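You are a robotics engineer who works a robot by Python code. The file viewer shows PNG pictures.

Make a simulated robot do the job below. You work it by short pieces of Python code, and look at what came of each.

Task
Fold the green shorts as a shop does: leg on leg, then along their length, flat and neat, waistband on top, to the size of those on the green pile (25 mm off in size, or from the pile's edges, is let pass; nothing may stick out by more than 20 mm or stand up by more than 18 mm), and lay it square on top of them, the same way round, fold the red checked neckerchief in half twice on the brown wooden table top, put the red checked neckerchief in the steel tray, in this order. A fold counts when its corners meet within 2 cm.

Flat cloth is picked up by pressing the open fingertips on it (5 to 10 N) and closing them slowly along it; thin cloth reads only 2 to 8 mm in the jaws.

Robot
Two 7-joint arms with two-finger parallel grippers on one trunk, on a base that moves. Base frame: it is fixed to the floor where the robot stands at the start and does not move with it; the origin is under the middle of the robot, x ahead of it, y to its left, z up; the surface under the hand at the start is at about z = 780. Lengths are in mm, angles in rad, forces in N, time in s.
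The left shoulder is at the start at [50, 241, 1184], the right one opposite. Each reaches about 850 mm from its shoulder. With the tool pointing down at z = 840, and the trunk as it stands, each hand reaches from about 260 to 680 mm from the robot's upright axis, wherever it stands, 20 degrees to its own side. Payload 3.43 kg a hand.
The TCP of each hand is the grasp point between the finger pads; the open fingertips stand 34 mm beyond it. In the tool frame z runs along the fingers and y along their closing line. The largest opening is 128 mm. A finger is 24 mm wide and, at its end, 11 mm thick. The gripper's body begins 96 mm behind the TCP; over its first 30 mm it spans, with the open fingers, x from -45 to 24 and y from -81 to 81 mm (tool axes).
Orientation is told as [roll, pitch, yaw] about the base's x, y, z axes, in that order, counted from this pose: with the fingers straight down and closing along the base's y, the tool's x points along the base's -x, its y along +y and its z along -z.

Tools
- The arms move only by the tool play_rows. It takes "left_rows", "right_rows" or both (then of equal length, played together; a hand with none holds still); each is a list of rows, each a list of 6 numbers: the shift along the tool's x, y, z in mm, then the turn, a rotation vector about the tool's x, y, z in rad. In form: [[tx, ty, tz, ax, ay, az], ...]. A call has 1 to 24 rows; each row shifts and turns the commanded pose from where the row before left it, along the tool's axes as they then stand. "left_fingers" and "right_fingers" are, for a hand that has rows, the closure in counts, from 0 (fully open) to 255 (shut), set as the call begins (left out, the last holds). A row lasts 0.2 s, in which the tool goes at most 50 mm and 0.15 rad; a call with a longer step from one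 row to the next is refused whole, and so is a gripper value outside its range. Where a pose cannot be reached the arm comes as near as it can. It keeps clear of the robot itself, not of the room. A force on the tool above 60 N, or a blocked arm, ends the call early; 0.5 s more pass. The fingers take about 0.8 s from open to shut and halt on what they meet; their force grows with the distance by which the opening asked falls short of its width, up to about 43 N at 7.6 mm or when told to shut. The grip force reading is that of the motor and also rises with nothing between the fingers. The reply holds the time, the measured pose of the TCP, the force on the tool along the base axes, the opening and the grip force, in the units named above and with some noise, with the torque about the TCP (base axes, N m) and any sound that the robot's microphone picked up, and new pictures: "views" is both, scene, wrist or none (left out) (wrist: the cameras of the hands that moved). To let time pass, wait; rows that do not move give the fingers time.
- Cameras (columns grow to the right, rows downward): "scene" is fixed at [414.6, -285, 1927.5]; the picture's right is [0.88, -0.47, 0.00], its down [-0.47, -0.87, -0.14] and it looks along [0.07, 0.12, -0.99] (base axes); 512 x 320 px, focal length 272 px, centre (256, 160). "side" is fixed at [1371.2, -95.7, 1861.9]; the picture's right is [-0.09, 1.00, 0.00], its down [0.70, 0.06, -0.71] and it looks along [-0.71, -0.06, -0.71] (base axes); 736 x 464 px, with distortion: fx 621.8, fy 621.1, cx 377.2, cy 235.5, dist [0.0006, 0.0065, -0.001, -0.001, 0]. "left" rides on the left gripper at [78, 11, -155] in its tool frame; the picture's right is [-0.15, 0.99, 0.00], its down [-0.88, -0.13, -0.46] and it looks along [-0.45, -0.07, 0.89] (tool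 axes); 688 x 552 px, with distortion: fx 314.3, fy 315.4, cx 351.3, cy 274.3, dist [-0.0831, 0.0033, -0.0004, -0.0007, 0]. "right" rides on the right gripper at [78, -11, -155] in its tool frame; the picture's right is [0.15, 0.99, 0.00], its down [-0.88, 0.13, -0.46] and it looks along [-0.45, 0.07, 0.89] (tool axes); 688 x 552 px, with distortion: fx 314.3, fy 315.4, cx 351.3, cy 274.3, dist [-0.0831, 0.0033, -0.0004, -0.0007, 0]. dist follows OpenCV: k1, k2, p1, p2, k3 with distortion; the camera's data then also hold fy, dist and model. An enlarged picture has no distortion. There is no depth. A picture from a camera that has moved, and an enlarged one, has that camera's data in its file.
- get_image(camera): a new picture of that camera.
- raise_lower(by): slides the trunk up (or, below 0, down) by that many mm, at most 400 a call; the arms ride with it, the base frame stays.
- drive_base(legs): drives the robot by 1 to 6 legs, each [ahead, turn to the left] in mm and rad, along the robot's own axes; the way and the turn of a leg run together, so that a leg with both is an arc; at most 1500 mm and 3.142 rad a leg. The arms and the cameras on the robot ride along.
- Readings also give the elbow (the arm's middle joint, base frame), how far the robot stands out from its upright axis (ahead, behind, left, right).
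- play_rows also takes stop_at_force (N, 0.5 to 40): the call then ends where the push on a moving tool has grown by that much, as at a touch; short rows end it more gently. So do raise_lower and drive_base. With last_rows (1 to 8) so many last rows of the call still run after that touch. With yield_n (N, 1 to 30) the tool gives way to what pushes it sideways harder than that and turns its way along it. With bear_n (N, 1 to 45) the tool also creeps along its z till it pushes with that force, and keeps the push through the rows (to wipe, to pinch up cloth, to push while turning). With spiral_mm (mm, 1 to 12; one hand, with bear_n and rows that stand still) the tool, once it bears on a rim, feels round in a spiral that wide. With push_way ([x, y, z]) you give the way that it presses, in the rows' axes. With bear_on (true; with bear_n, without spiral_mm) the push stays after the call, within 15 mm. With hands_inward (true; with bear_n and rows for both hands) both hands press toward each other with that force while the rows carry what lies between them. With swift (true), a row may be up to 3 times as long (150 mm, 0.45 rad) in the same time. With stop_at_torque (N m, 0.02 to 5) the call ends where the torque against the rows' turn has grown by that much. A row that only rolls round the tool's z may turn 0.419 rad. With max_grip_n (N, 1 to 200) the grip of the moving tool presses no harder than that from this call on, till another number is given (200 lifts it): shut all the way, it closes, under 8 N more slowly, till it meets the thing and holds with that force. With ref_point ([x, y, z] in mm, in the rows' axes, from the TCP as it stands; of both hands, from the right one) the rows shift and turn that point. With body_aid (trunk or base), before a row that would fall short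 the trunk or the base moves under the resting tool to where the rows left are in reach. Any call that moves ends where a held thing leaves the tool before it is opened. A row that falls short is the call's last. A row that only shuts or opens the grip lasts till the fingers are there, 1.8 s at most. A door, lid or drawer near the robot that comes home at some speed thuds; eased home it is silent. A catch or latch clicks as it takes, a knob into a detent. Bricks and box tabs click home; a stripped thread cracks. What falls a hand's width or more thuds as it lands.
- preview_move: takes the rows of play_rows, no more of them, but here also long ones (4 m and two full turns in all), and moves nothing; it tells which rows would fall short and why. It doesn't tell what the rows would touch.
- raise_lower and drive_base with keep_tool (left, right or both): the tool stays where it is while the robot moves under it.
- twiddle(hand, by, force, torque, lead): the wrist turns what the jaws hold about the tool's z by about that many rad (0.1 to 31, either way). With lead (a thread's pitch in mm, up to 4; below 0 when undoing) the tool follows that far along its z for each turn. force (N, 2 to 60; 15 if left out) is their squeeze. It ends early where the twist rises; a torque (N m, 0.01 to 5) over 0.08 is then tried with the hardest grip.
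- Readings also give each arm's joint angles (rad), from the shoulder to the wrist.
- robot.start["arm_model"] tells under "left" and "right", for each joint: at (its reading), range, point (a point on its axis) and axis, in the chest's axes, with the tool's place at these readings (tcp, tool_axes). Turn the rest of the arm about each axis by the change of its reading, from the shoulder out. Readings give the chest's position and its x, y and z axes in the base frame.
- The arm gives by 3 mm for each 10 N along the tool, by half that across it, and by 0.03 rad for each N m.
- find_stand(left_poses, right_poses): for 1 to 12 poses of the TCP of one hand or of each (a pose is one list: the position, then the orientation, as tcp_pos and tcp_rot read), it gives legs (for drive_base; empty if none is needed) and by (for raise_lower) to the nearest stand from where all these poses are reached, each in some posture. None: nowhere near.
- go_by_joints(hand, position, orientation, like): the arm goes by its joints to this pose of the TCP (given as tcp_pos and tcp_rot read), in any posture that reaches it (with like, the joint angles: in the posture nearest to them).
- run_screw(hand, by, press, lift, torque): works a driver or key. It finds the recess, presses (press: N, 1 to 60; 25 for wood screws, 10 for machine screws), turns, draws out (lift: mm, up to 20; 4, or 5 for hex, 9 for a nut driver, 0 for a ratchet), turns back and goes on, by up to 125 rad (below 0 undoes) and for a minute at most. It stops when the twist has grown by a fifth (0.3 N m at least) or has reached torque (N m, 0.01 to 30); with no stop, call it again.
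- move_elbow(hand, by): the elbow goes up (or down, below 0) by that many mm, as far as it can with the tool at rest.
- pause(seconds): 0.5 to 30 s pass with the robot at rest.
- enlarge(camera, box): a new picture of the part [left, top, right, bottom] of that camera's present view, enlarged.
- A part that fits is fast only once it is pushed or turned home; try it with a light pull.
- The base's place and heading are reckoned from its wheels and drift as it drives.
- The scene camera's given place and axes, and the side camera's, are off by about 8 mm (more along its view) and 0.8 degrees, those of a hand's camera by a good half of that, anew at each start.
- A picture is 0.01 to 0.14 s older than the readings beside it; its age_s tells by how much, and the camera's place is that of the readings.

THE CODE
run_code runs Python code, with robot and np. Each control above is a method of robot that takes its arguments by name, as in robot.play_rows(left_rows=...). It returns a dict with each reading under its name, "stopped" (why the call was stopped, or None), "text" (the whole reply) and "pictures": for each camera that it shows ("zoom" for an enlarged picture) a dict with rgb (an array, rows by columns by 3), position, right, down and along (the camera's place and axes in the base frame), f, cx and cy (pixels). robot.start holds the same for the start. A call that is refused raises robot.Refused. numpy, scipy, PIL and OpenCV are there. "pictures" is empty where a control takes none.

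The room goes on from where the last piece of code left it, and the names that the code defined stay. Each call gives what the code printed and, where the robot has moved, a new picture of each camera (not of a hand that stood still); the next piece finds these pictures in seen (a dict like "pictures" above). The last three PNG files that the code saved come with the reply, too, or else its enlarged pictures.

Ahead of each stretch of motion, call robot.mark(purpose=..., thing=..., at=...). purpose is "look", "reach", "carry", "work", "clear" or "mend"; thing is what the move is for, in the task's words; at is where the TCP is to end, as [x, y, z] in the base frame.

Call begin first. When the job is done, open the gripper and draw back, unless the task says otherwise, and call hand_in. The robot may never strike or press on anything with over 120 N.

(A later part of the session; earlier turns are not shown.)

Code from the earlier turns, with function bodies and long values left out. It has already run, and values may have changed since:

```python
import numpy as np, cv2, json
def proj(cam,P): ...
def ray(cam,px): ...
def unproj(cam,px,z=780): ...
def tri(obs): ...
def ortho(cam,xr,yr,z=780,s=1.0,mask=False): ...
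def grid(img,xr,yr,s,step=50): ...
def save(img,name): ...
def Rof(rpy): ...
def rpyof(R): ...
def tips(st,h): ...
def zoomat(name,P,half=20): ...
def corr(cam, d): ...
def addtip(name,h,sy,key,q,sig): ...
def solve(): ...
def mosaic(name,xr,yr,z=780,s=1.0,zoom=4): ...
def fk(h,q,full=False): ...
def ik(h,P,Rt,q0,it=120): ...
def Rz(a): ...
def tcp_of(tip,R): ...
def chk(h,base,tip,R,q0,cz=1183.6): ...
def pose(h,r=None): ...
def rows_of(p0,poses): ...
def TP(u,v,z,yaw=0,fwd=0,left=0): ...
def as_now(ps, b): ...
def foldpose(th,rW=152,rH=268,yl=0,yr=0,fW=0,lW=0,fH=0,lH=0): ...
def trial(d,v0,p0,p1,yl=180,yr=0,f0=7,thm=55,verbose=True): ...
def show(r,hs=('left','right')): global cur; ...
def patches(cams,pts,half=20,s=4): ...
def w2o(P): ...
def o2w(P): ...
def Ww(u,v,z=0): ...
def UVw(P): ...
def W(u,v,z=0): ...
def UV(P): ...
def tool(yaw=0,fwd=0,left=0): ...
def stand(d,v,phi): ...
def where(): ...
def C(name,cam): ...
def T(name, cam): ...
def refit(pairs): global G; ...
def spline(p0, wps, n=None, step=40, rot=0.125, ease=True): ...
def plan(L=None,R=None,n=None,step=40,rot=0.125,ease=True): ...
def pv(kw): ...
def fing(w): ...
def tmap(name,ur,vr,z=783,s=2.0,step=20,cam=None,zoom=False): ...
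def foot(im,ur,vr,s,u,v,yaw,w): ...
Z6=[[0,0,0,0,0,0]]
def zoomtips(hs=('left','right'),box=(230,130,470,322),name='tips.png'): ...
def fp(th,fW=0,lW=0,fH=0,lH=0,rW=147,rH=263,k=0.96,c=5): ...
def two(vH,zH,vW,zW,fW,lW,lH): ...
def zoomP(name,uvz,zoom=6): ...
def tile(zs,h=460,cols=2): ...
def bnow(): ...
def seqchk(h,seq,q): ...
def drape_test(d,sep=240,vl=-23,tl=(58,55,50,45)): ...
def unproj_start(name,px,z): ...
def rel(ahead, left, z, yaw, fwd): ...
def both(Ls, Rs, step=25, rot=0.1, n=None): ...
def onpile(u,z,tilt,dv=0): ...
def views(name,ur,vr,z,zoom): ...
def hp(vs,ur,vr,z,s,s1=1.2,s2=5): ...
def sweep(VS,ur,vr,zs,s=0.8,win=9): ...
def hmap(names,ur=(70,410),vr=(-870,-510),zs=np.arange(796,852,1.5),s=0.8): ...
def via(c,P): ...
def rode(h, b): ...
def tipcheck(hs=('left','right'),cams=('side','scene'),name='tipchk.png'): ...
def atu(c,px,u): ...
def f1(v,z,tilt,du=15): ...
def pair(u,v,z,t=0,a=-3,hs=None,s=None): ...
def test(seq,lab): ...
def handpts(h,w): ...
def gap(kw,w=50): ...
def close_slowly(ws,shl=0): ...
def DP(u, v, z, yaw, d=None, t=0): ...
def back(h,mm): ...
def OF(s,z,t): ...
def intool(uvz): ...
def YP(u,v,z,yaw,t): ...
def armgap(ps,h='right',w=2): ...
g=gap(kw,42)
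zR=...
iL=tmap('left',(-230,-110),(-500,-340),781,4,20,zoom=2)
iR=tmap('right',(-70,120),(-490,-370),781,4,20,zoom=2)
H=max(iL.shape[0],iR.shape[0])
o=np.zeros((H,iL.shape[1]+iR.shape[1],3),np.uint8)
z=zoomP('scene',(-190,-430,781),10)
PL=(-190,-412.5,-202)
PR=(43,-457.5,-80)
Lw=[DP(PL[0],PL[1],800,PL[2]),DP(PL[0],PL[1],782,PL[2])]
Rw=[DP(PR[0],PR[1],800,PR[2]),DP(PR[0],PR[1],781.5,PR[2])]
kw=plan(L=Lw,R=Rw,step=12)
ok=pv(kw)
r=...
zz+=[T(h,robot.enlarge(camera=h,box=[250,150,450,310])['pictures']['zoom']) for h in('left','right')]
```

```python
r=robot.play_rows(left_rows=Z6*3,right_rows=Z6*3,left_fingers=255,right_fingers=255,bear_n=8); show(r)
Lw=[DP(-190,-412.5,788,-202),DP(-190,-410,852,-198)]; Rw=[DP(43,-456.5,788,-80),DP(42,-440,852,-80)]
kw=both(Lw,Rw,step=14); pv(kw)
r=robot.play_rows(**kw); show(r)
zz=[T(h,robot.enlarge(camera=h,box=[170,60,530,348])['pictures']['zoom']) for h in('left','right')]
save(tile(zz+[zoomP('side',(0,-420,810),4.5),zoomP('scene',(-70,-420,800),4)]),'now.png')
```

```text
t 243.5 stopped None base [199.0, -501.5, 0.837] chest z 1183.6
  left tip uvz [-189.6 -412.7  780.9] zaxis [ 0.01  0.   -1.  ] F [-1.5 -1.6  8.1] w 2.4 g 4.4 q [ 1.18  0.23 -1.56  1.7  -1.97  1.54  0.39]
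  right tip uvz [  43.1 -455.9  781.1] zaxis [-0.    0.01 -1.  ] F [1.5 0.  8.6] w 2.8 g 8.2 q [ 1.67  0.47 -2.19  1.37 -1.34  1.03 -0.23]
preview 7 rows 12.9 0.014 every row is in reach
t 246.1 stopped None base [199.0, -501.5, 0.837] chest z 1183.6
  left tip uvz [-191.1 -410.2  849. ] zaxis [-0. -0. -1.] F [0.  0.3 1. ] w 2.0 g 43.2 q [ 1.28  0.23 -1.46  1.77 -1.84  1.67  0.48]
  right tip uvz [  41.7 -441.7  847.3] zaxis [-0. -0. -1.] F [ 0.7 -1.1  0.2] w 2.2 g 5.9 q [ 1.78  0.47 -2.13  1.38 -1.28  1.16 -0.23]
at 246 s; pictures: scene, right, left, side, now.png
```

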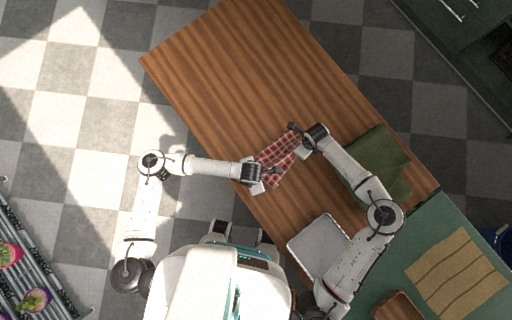

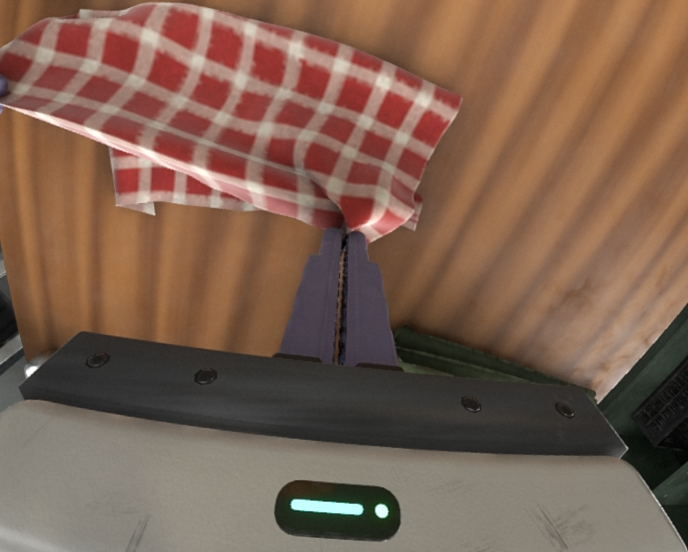

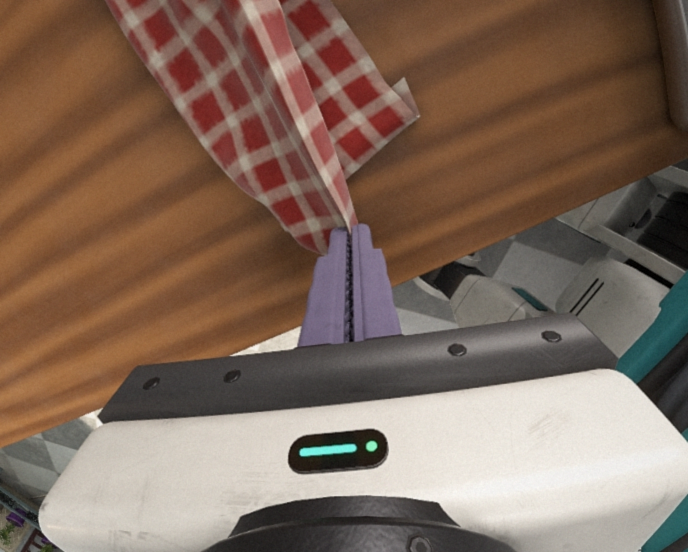

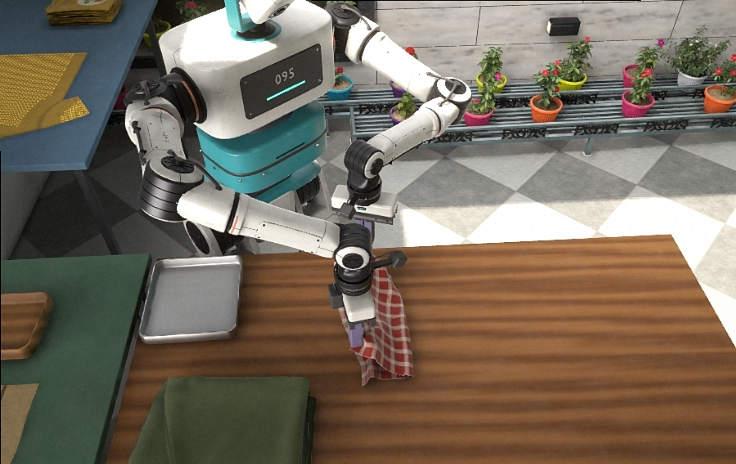

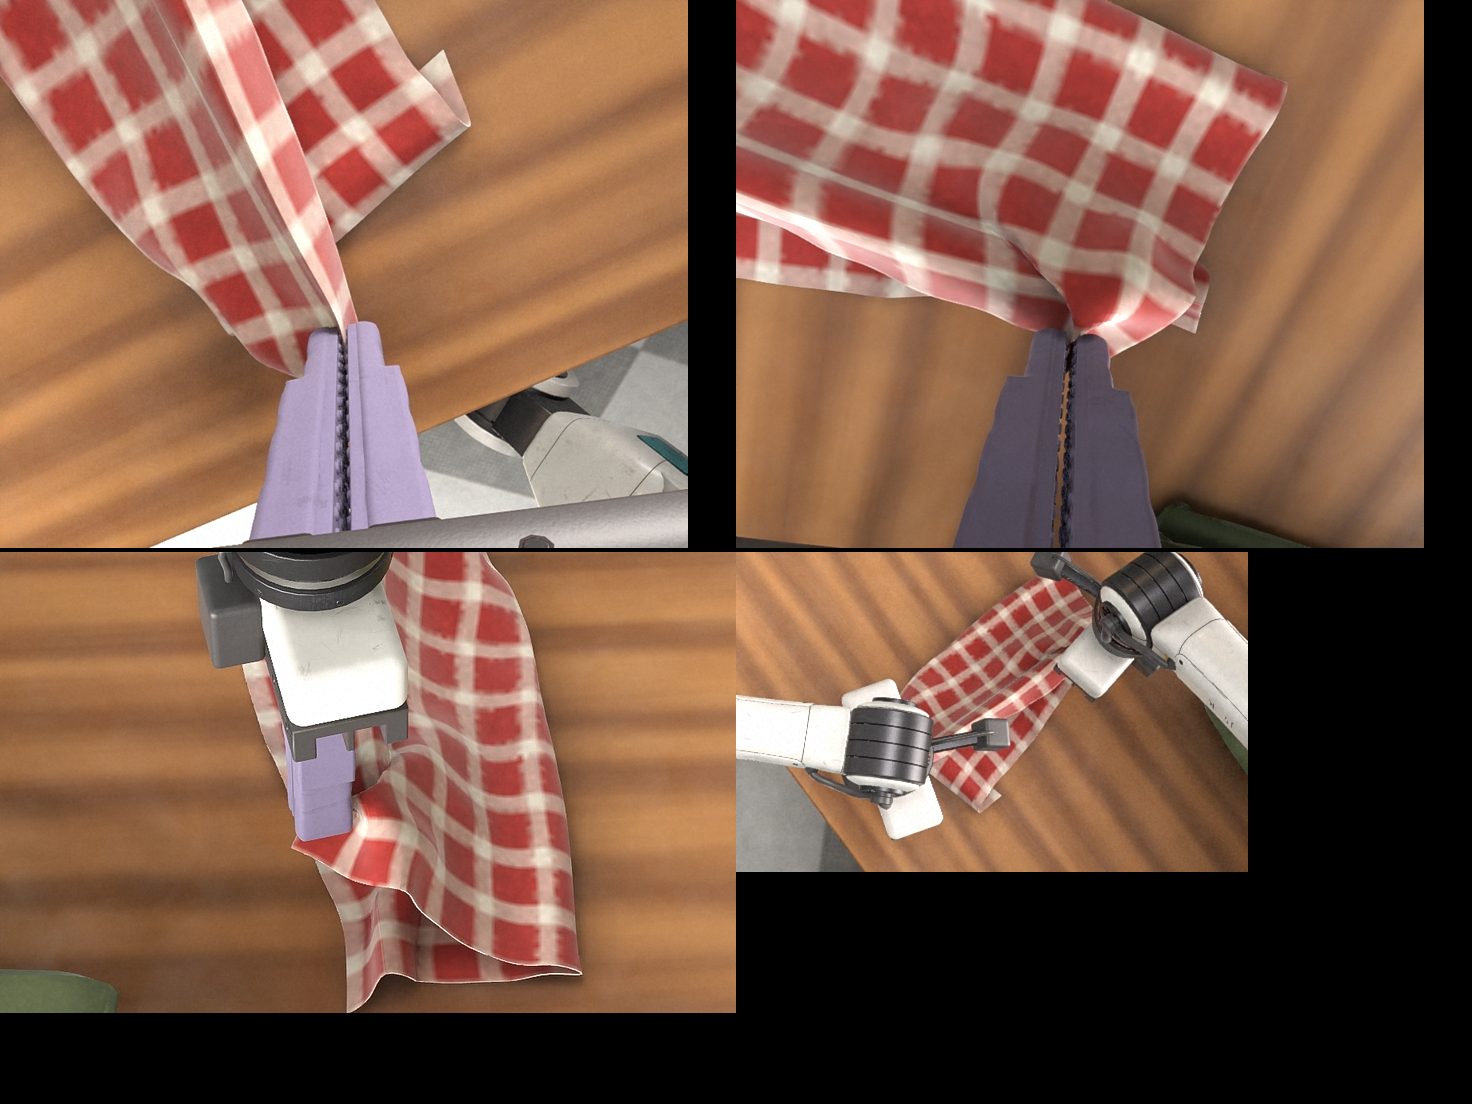

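```python
UL,UR=-198,27
Lw=[DP(-193,-405,935,-196),DP(UL,-440,1020,-194),DP(UL,-470,1052,-194)]
Rw=[DP(34,-420,960,-81),DP(UR,-452,1056,-82),DP(UR,-482,1090,-82)]
kw=both(Lw,Rw,step=24); ok=pv(kw); g=gap(kw,2); print(g)
if ok and g.min()>15:
    robot.mark(purpose='mend',thing='red checked neckerchief',at=[float(x) for x in Rw[-1][0]])
    r=robot.play_rows(**kw); show(r)
    zz=[T(h,robot.get_image(camera=h)['pictures'][h]) for h in('left','right')]
    zs=[zoomP('side',(-70,-470,920),2.5),zoomP('scene',(-70,-470,830),3.5)]
    save(tile(zz+zs),'now.png')
```

```text
preview 14 rows 23.6 0.008 every row is in reach
[48. 48. 48. 47. 46. 45. 44. 43. 43. 42. 42. 42. 42. 42.]
t 249.5 stopped None base [199.0, -501.5, 0.837] chest z 1184.0
  left tip uvz [-197.7 -469.8 1052.1] zaxis [-0. -0. -1.] F [-2.1 -0.8  2.1] w 2.0 g 42.7 q [ 1.82  0.09 -1.37  1.72 -1.28  1.75  0.73]
  right tip uvz [  27.2 -480.9 1090.3] zaxis [ 0. -0. -1.] F [ 0.2  0.9 -0.4] w 2.2 g 6.2 q [ 2.21  0.57 -1.98  1.44 -1.05  1.62 -0.23]
at 250 s; pictures: scene, right, left, side, now.png
```

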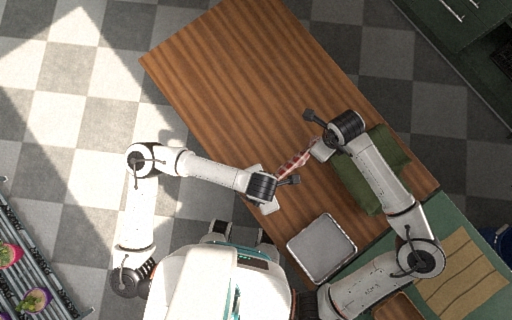

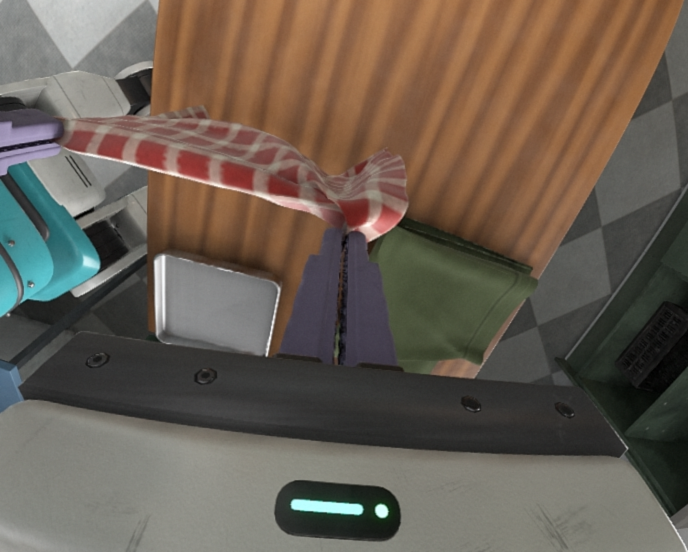

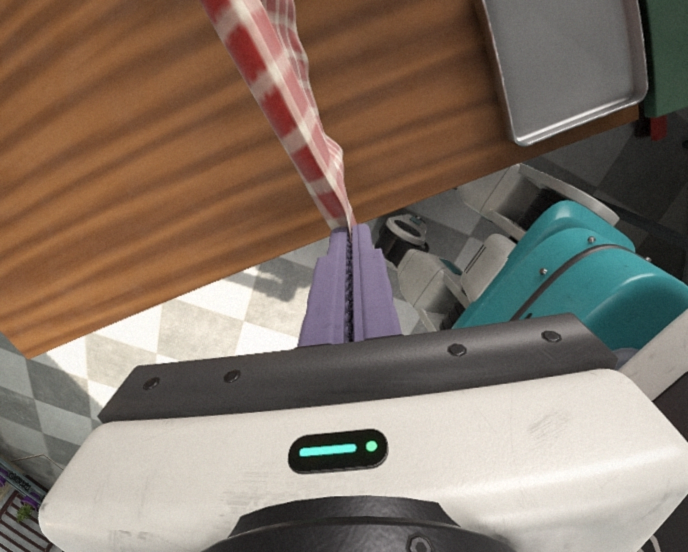

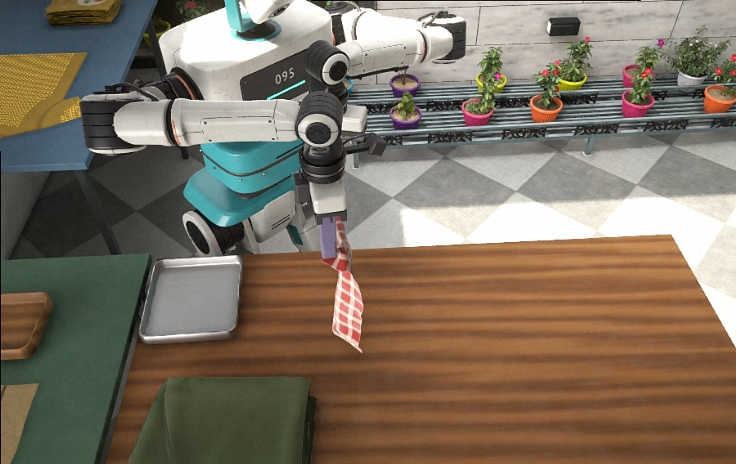

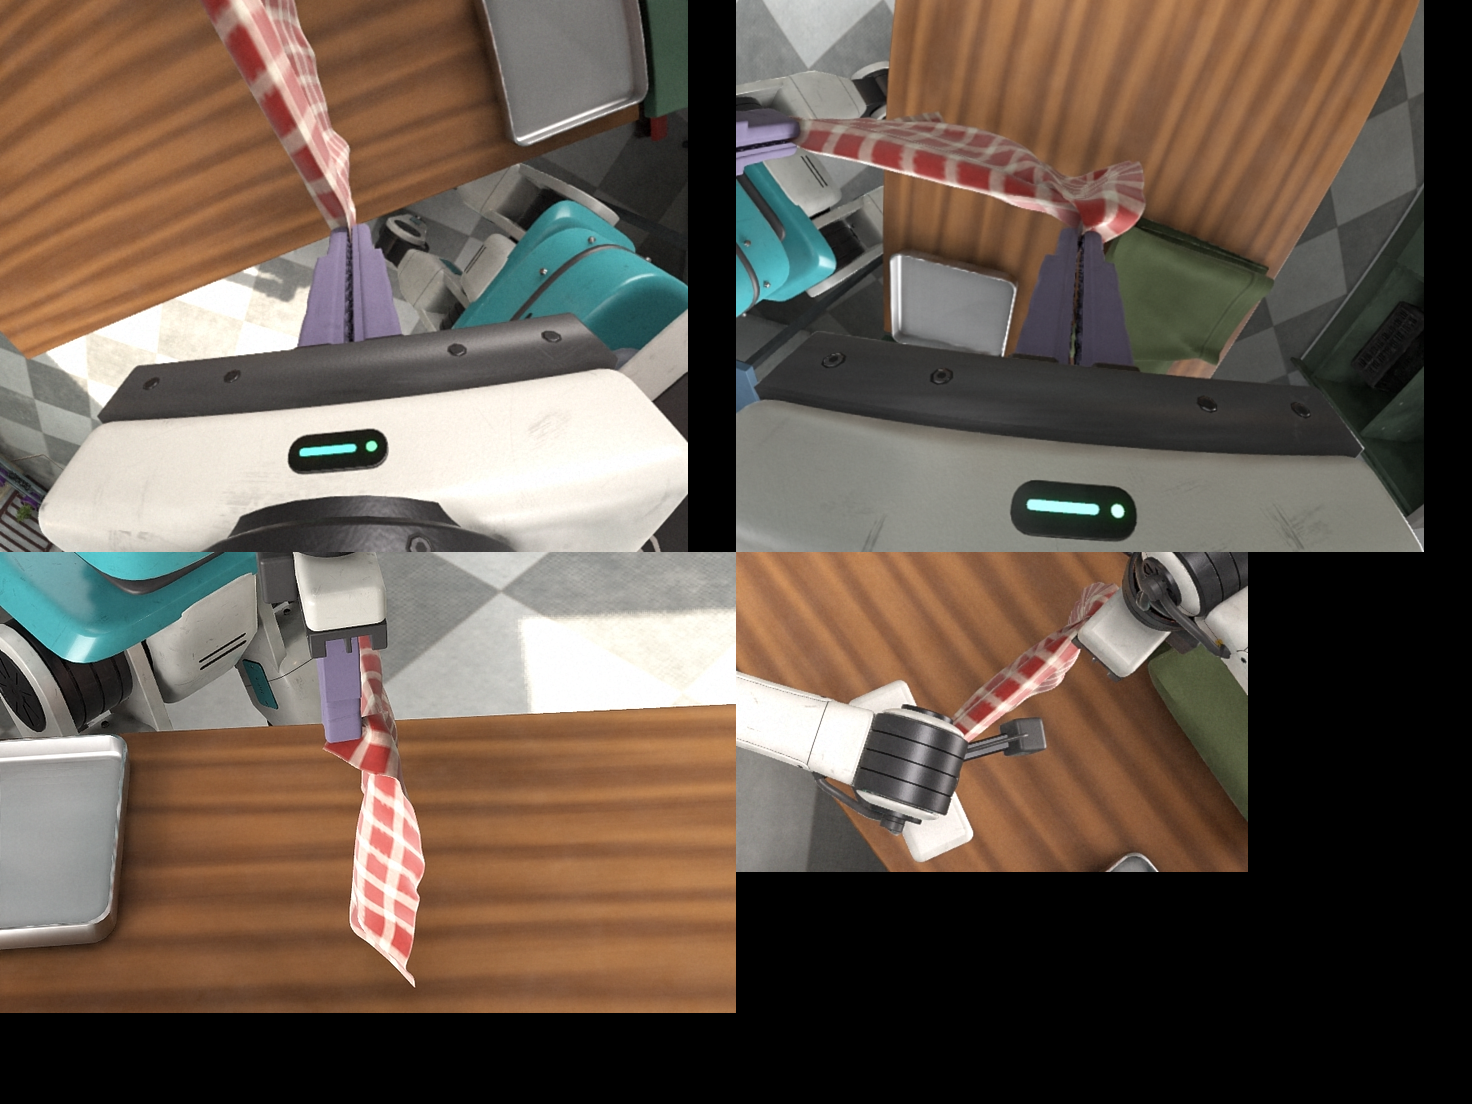

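```python
zs=[zoomP('side',(60,-450,820),6),zoomP('scene',(60,-450,800),8),T('right',robot.enlarge(camera='right',box=[150,70,450,310])['pictures']['zoom']),T('left',robot.enlarge(camera='left',box=[200,0,500,240])['pictures']['zoom'])]
save(tile(zs),'now.png')
```

```text
at 253 s; pictures: now.png
```

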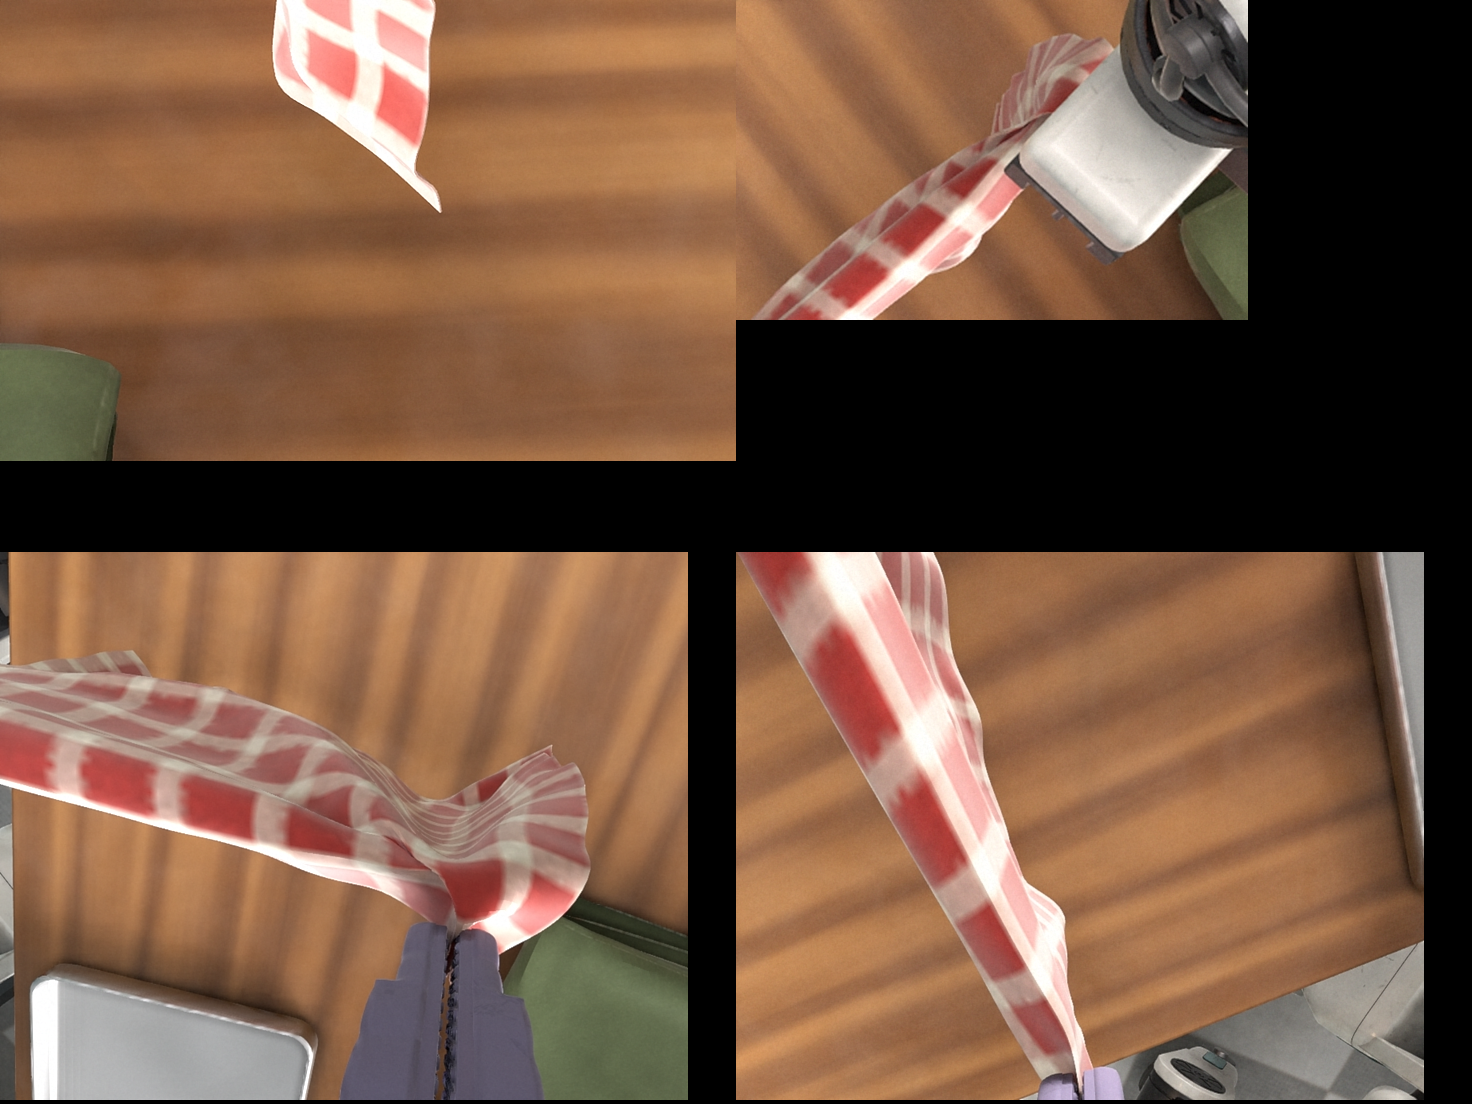

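```python
FL=tri([(zs[0],(441,211)),(zs[2],(551,745-552))]); print('FL',FL.round(0),proj(zs[0],FL).round(0),proj(zs[2],FL).round(0))
for z in(790,800,810): print('NL?',unproj(zs[2],(152,674-552),z).round(0),unproj(zs[2],(133,651-552),z+25).round(0),'left cam',unproj(zs[3],(1064-736,910-552),z).round(0))
```

```text
FL [  68. -428.  843.] [442. 211.] [551. 193.]
NL? [-185. -463.  790.] [-187. -451.  815.] left cam [-164. -474.  790.]
NL? [-181. -462.  800.] [-182. -450.  825.] left cam [-163. -474.  800.]
NL? [-177. -461.  810.] [-178. -449.  835.] left cam [-162. -475.  810.]
at 253 s; pictures: none, as the robot has not moved
```

```python
Lw=[DP(UL,-472,1046,-194),DP(UL,-458,1018,-194),DP(UL,-390,955,-194),DP(UL,-316,886,-194)]
Rw=[DP(UR,-492,1053,-82),DP(UR,-480,1022,-82),DP(UR,-412,959,-82),DP(UR,-338,890,-82)]
kw=both(Lw,Rw,step=18); ok=pv(kw); g=gap(kw,2); print(g)
if ok and g.min()>15:
    robot.mark(purpose='work',thing='red checked neckerchief',at=[float(x) for x in Rw[-1][0]])
    r=robot.play_rows(**kw); show(r)
    zz=[T(h,robot.get_image(camera=h)['pictures'][h]) for h in('left','right')]
    zs=[zoomP('side',(0,-390,810),4),zoomP('scene',(-70,-400,790),4)]
    save(tile(zz+zs),'now.png')
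```

```text
preview 18 rows 19.1 0.002 every row is in reach
[41. 41. 41. 41. 41. 41. 41. 41. 41. 41. 41. 41. 41. 41. 41. 41. 41. 41.]
t 257.3 stopped None base [199.0, -501.5, 0.837] chest z 1184.5
  left tip uvz [-197.9 -315.5  886.2] zaxis [ 0.  0. -1.] F [-2.1 -1.9  1.9] w 2.0 g 43.2 q [ 1.53  0.44 -1.61  1.75 -1.62  1.52  0.35]
  right tip uvz [  26.  -337.3  890.1] zaxis [ 0.  0. -1.] F [ 1.3 -1.4  2.1] w 2.2 g 6.1 q [ 1.73  0.14 -2.02  0.93 -1.18  1.33 -0.28]
at 257 s; pictures: scene, right, left, side, now.png
```

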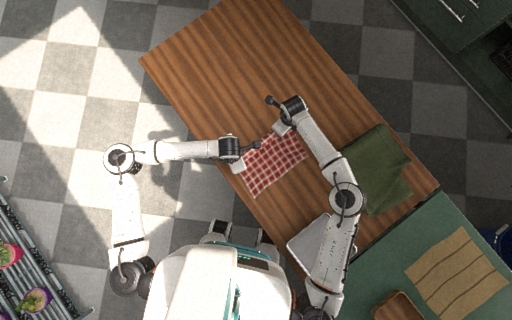

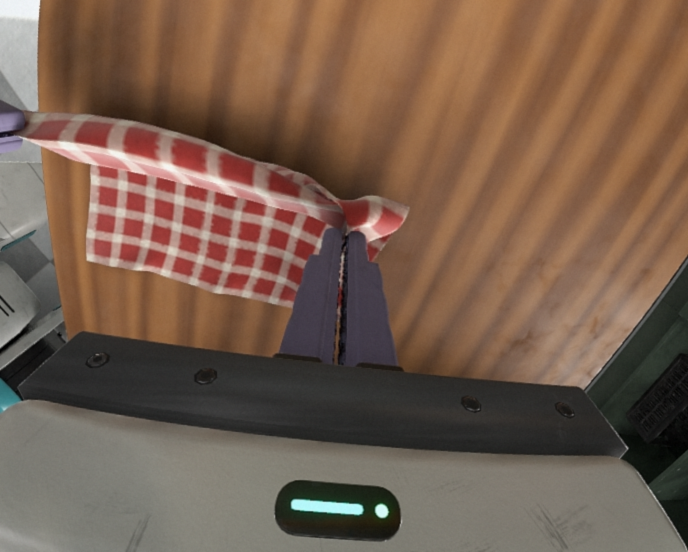

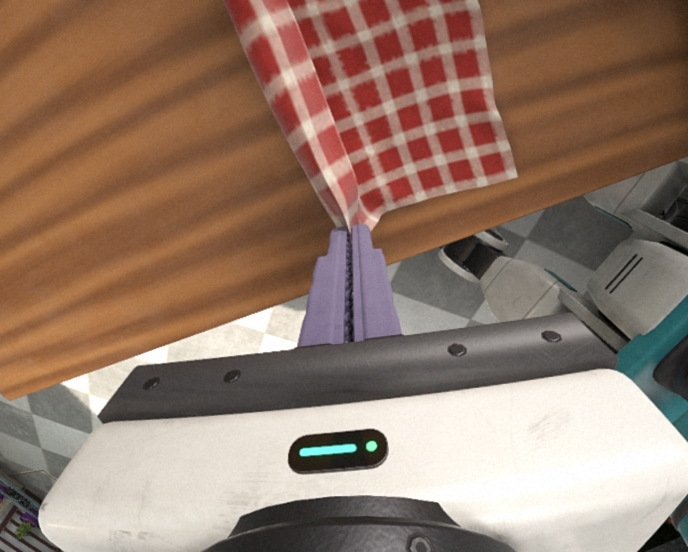

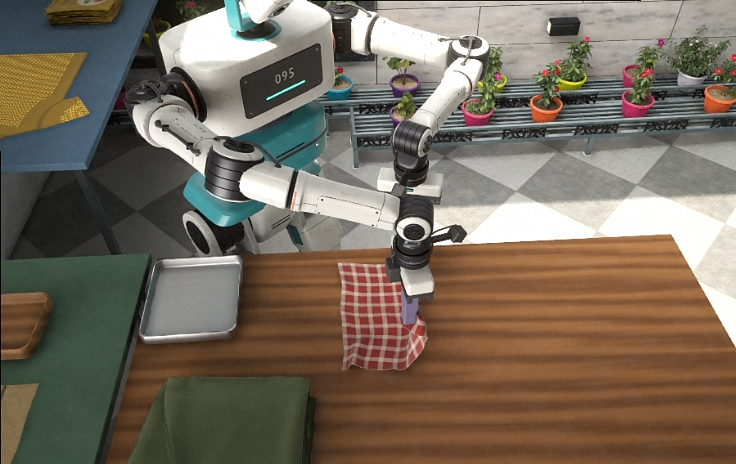

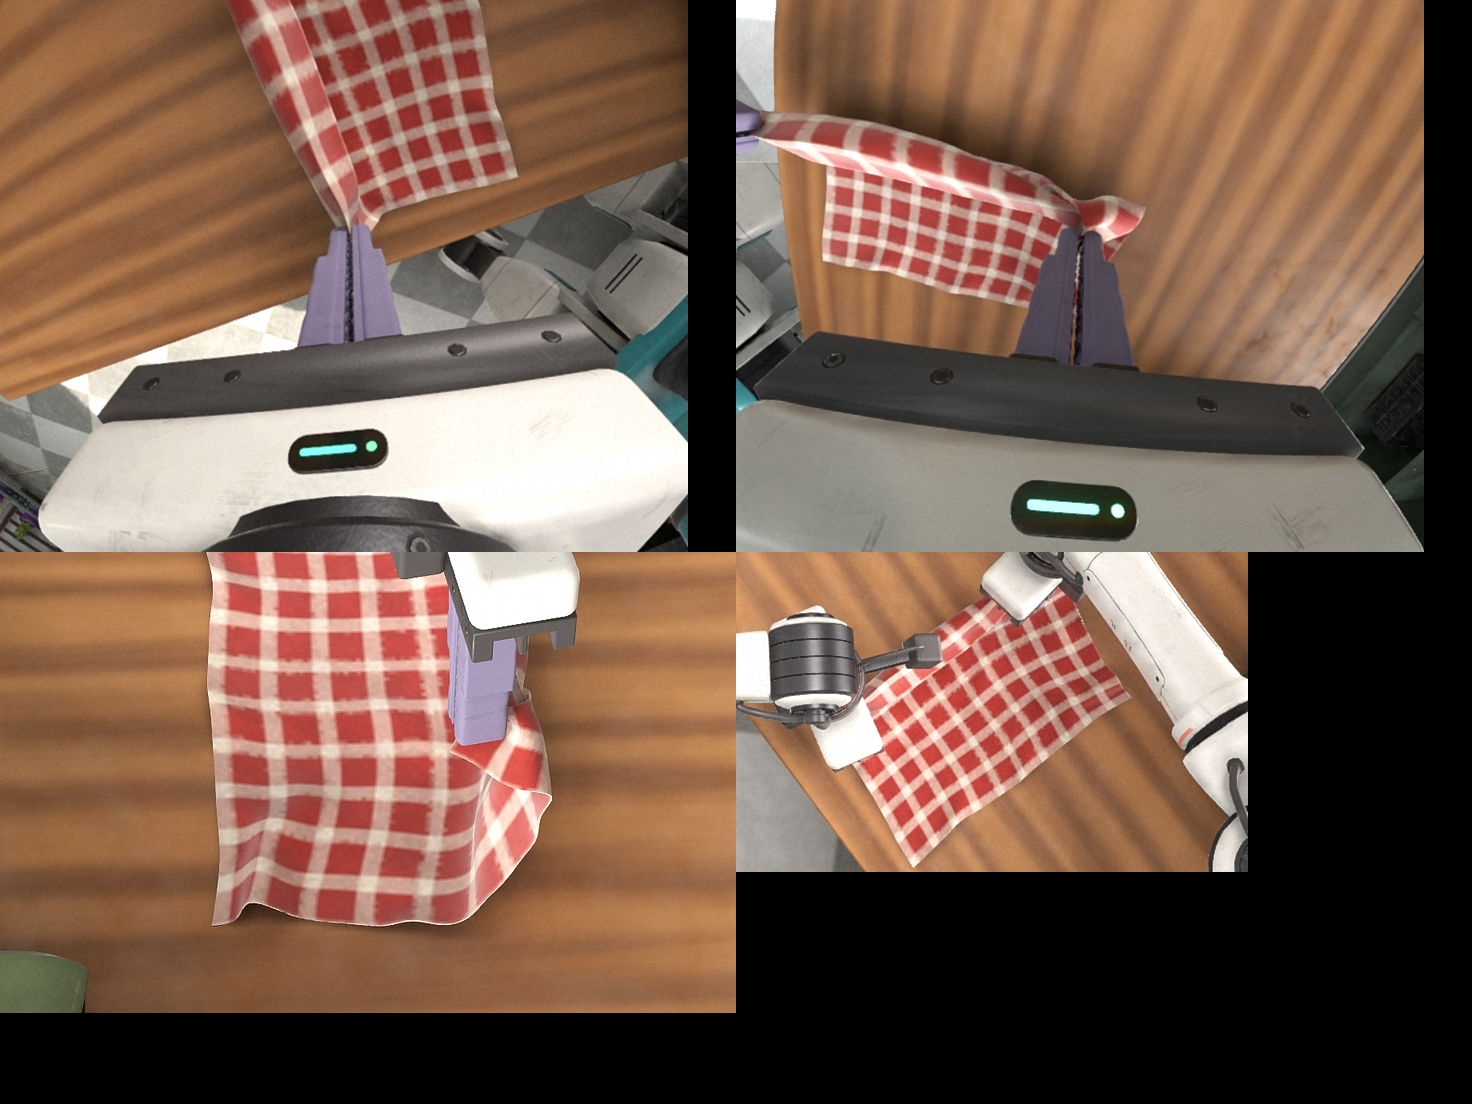

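```python
a=tmap('scene',(-260,110),(-500,-280),780.5,2.4,20,zoom=8); b=tmap('side',(-260,110),(-500,-280),780.5,2.4,20,zoom=6)
save(np.hstack([a,b]),'map.png')
zs=[zoomP('side',(50,-340,830),8),T('right',robot.enlarge(camera='right',box=[250,150,450,310])['pictures']['zoom']),T('left',robot.enlarge(camera='left',box=[270,130,470,290])['pictures']['zoom']),zoomP('side',(-190,-340,830),8)]
save(tile(zs),'now.png')
```

```text
at 257 s; pictures: map.png, now.png
```

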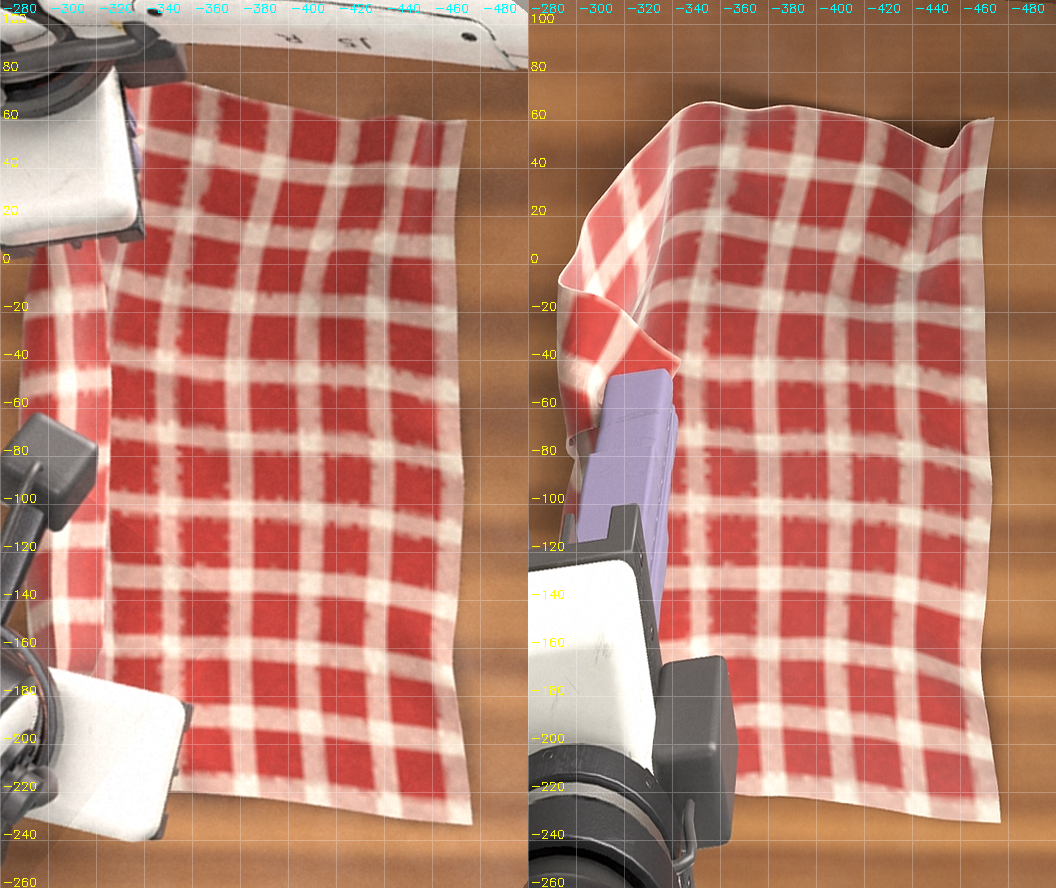

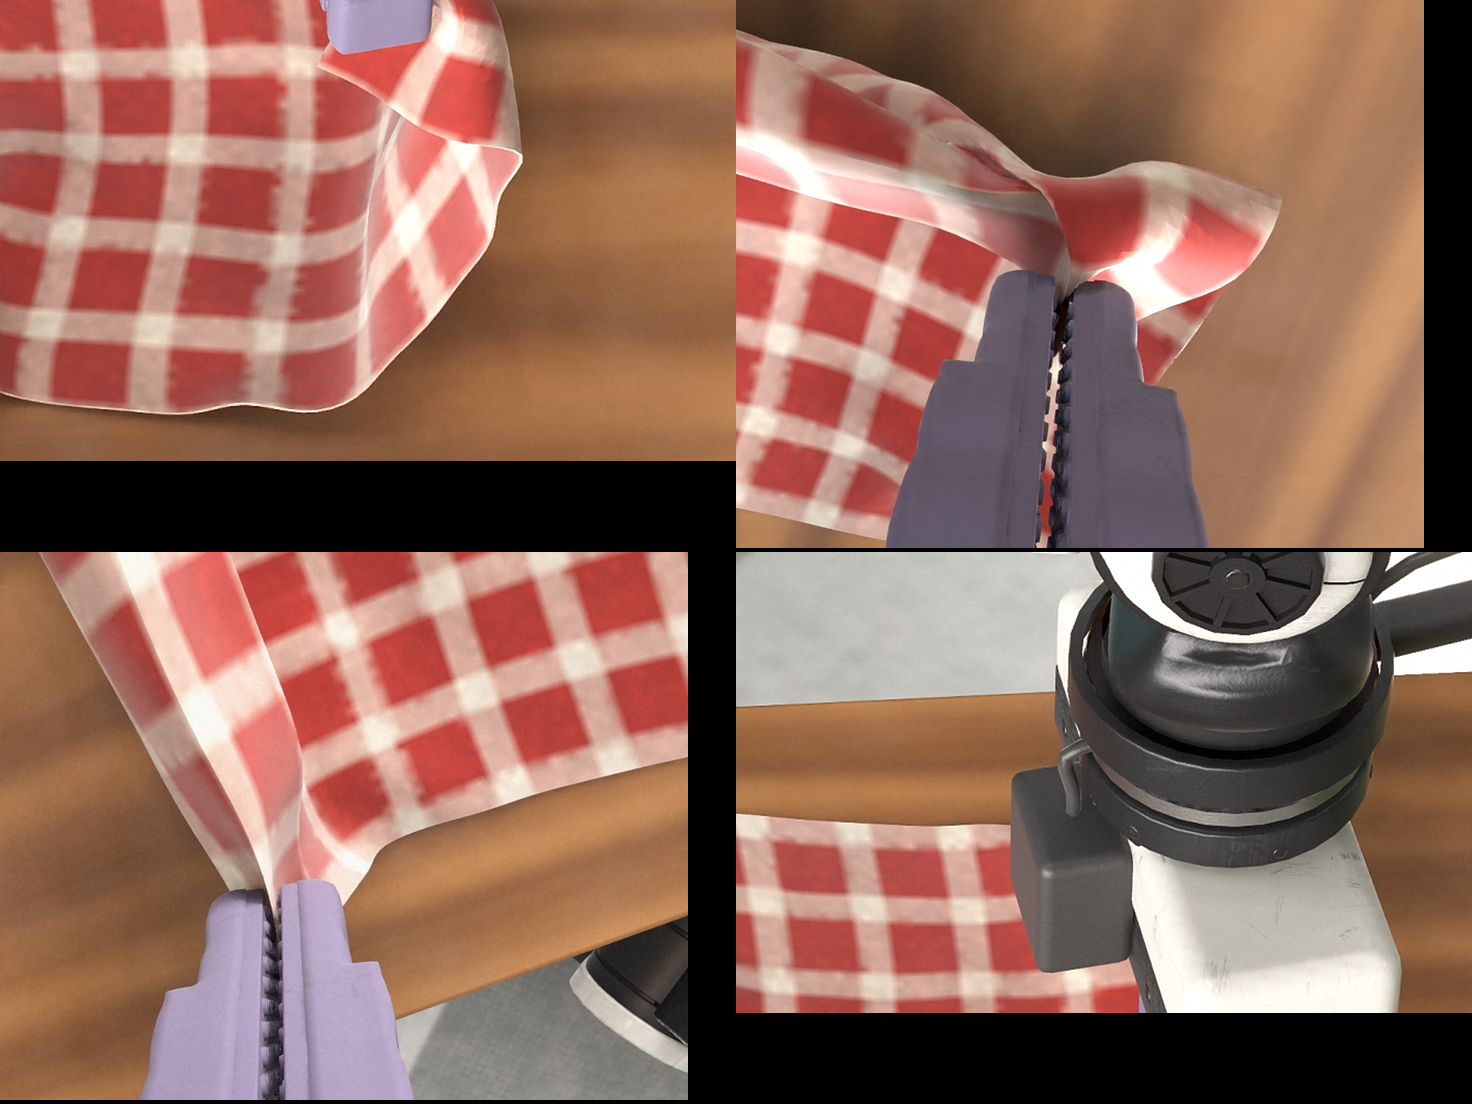

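```python
Lw=[DP(-200,-343,873,-194),DP(-205,-378,838,-194),DP(-209,-410,805,-194)]
Rw=[DP(25,-376,875,-82),DP(21,-417,838,-82),DP(18,-451,806,-82)]
kw=both(Lw,Rw,step=14); ok=pv(kw); g=gap(kw,2); print(g)
if ok and g.min()>15:
    robot.mark(purpose='work',thing='red checked neckerchief',at=[float(x) for x in DP(17,-470,783,-82)[0]])
    r=robot.play_rows(**kw); show(r)
    zz=[T(h,robot.enlarge(camera=h,box=[170,60,530,348])['pictures']['zoom']) for h in('left','right')]
    zs=[zoomP('side',(30,-400,790),6),zoomP('scene',(-80,-400,790),4)]
    save(tile(zz+zs),'now.png')
    a=tmap('scene',(-260,110),(-500,-280),782,2.4,20,zoom=8); b=tmap('right',(-260,110),(-500,-280),782,2.4,20,zoom=2)
    save(np.hstack([a,b]),'map.png')
```

```text
preview 13 rows 14.1 0.002 every row is in reach
[40. 40. 40. 41. 41. 42. 42. 43. 43. 44. 44. 44. 44.]
t 260.5 stopped None base [199.0, -501.5, 0.837] chest z 1184.0
  left tip uvz [-208.5 -409.6  804.6] zaxis [ 0.  0. -1.] F [-1.4  1.1  2.7] w 2.0 g 42.7 q [ 1.38  0.27 -1.72  1.81 -1.8   1.43  0.62]
  right tip uvz [  18.6 -451.7  805.6] zaxis [-0.01  0.   -1.  ] F [ 1.7 -0.4  0.7] w 2.2 g 5.5 q [ 1.73  0.47 -2.18  1.46 -1.33  1.06 -0.12]
at 260 s; pictures: scene, right, left, side, now.png, map.png
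```

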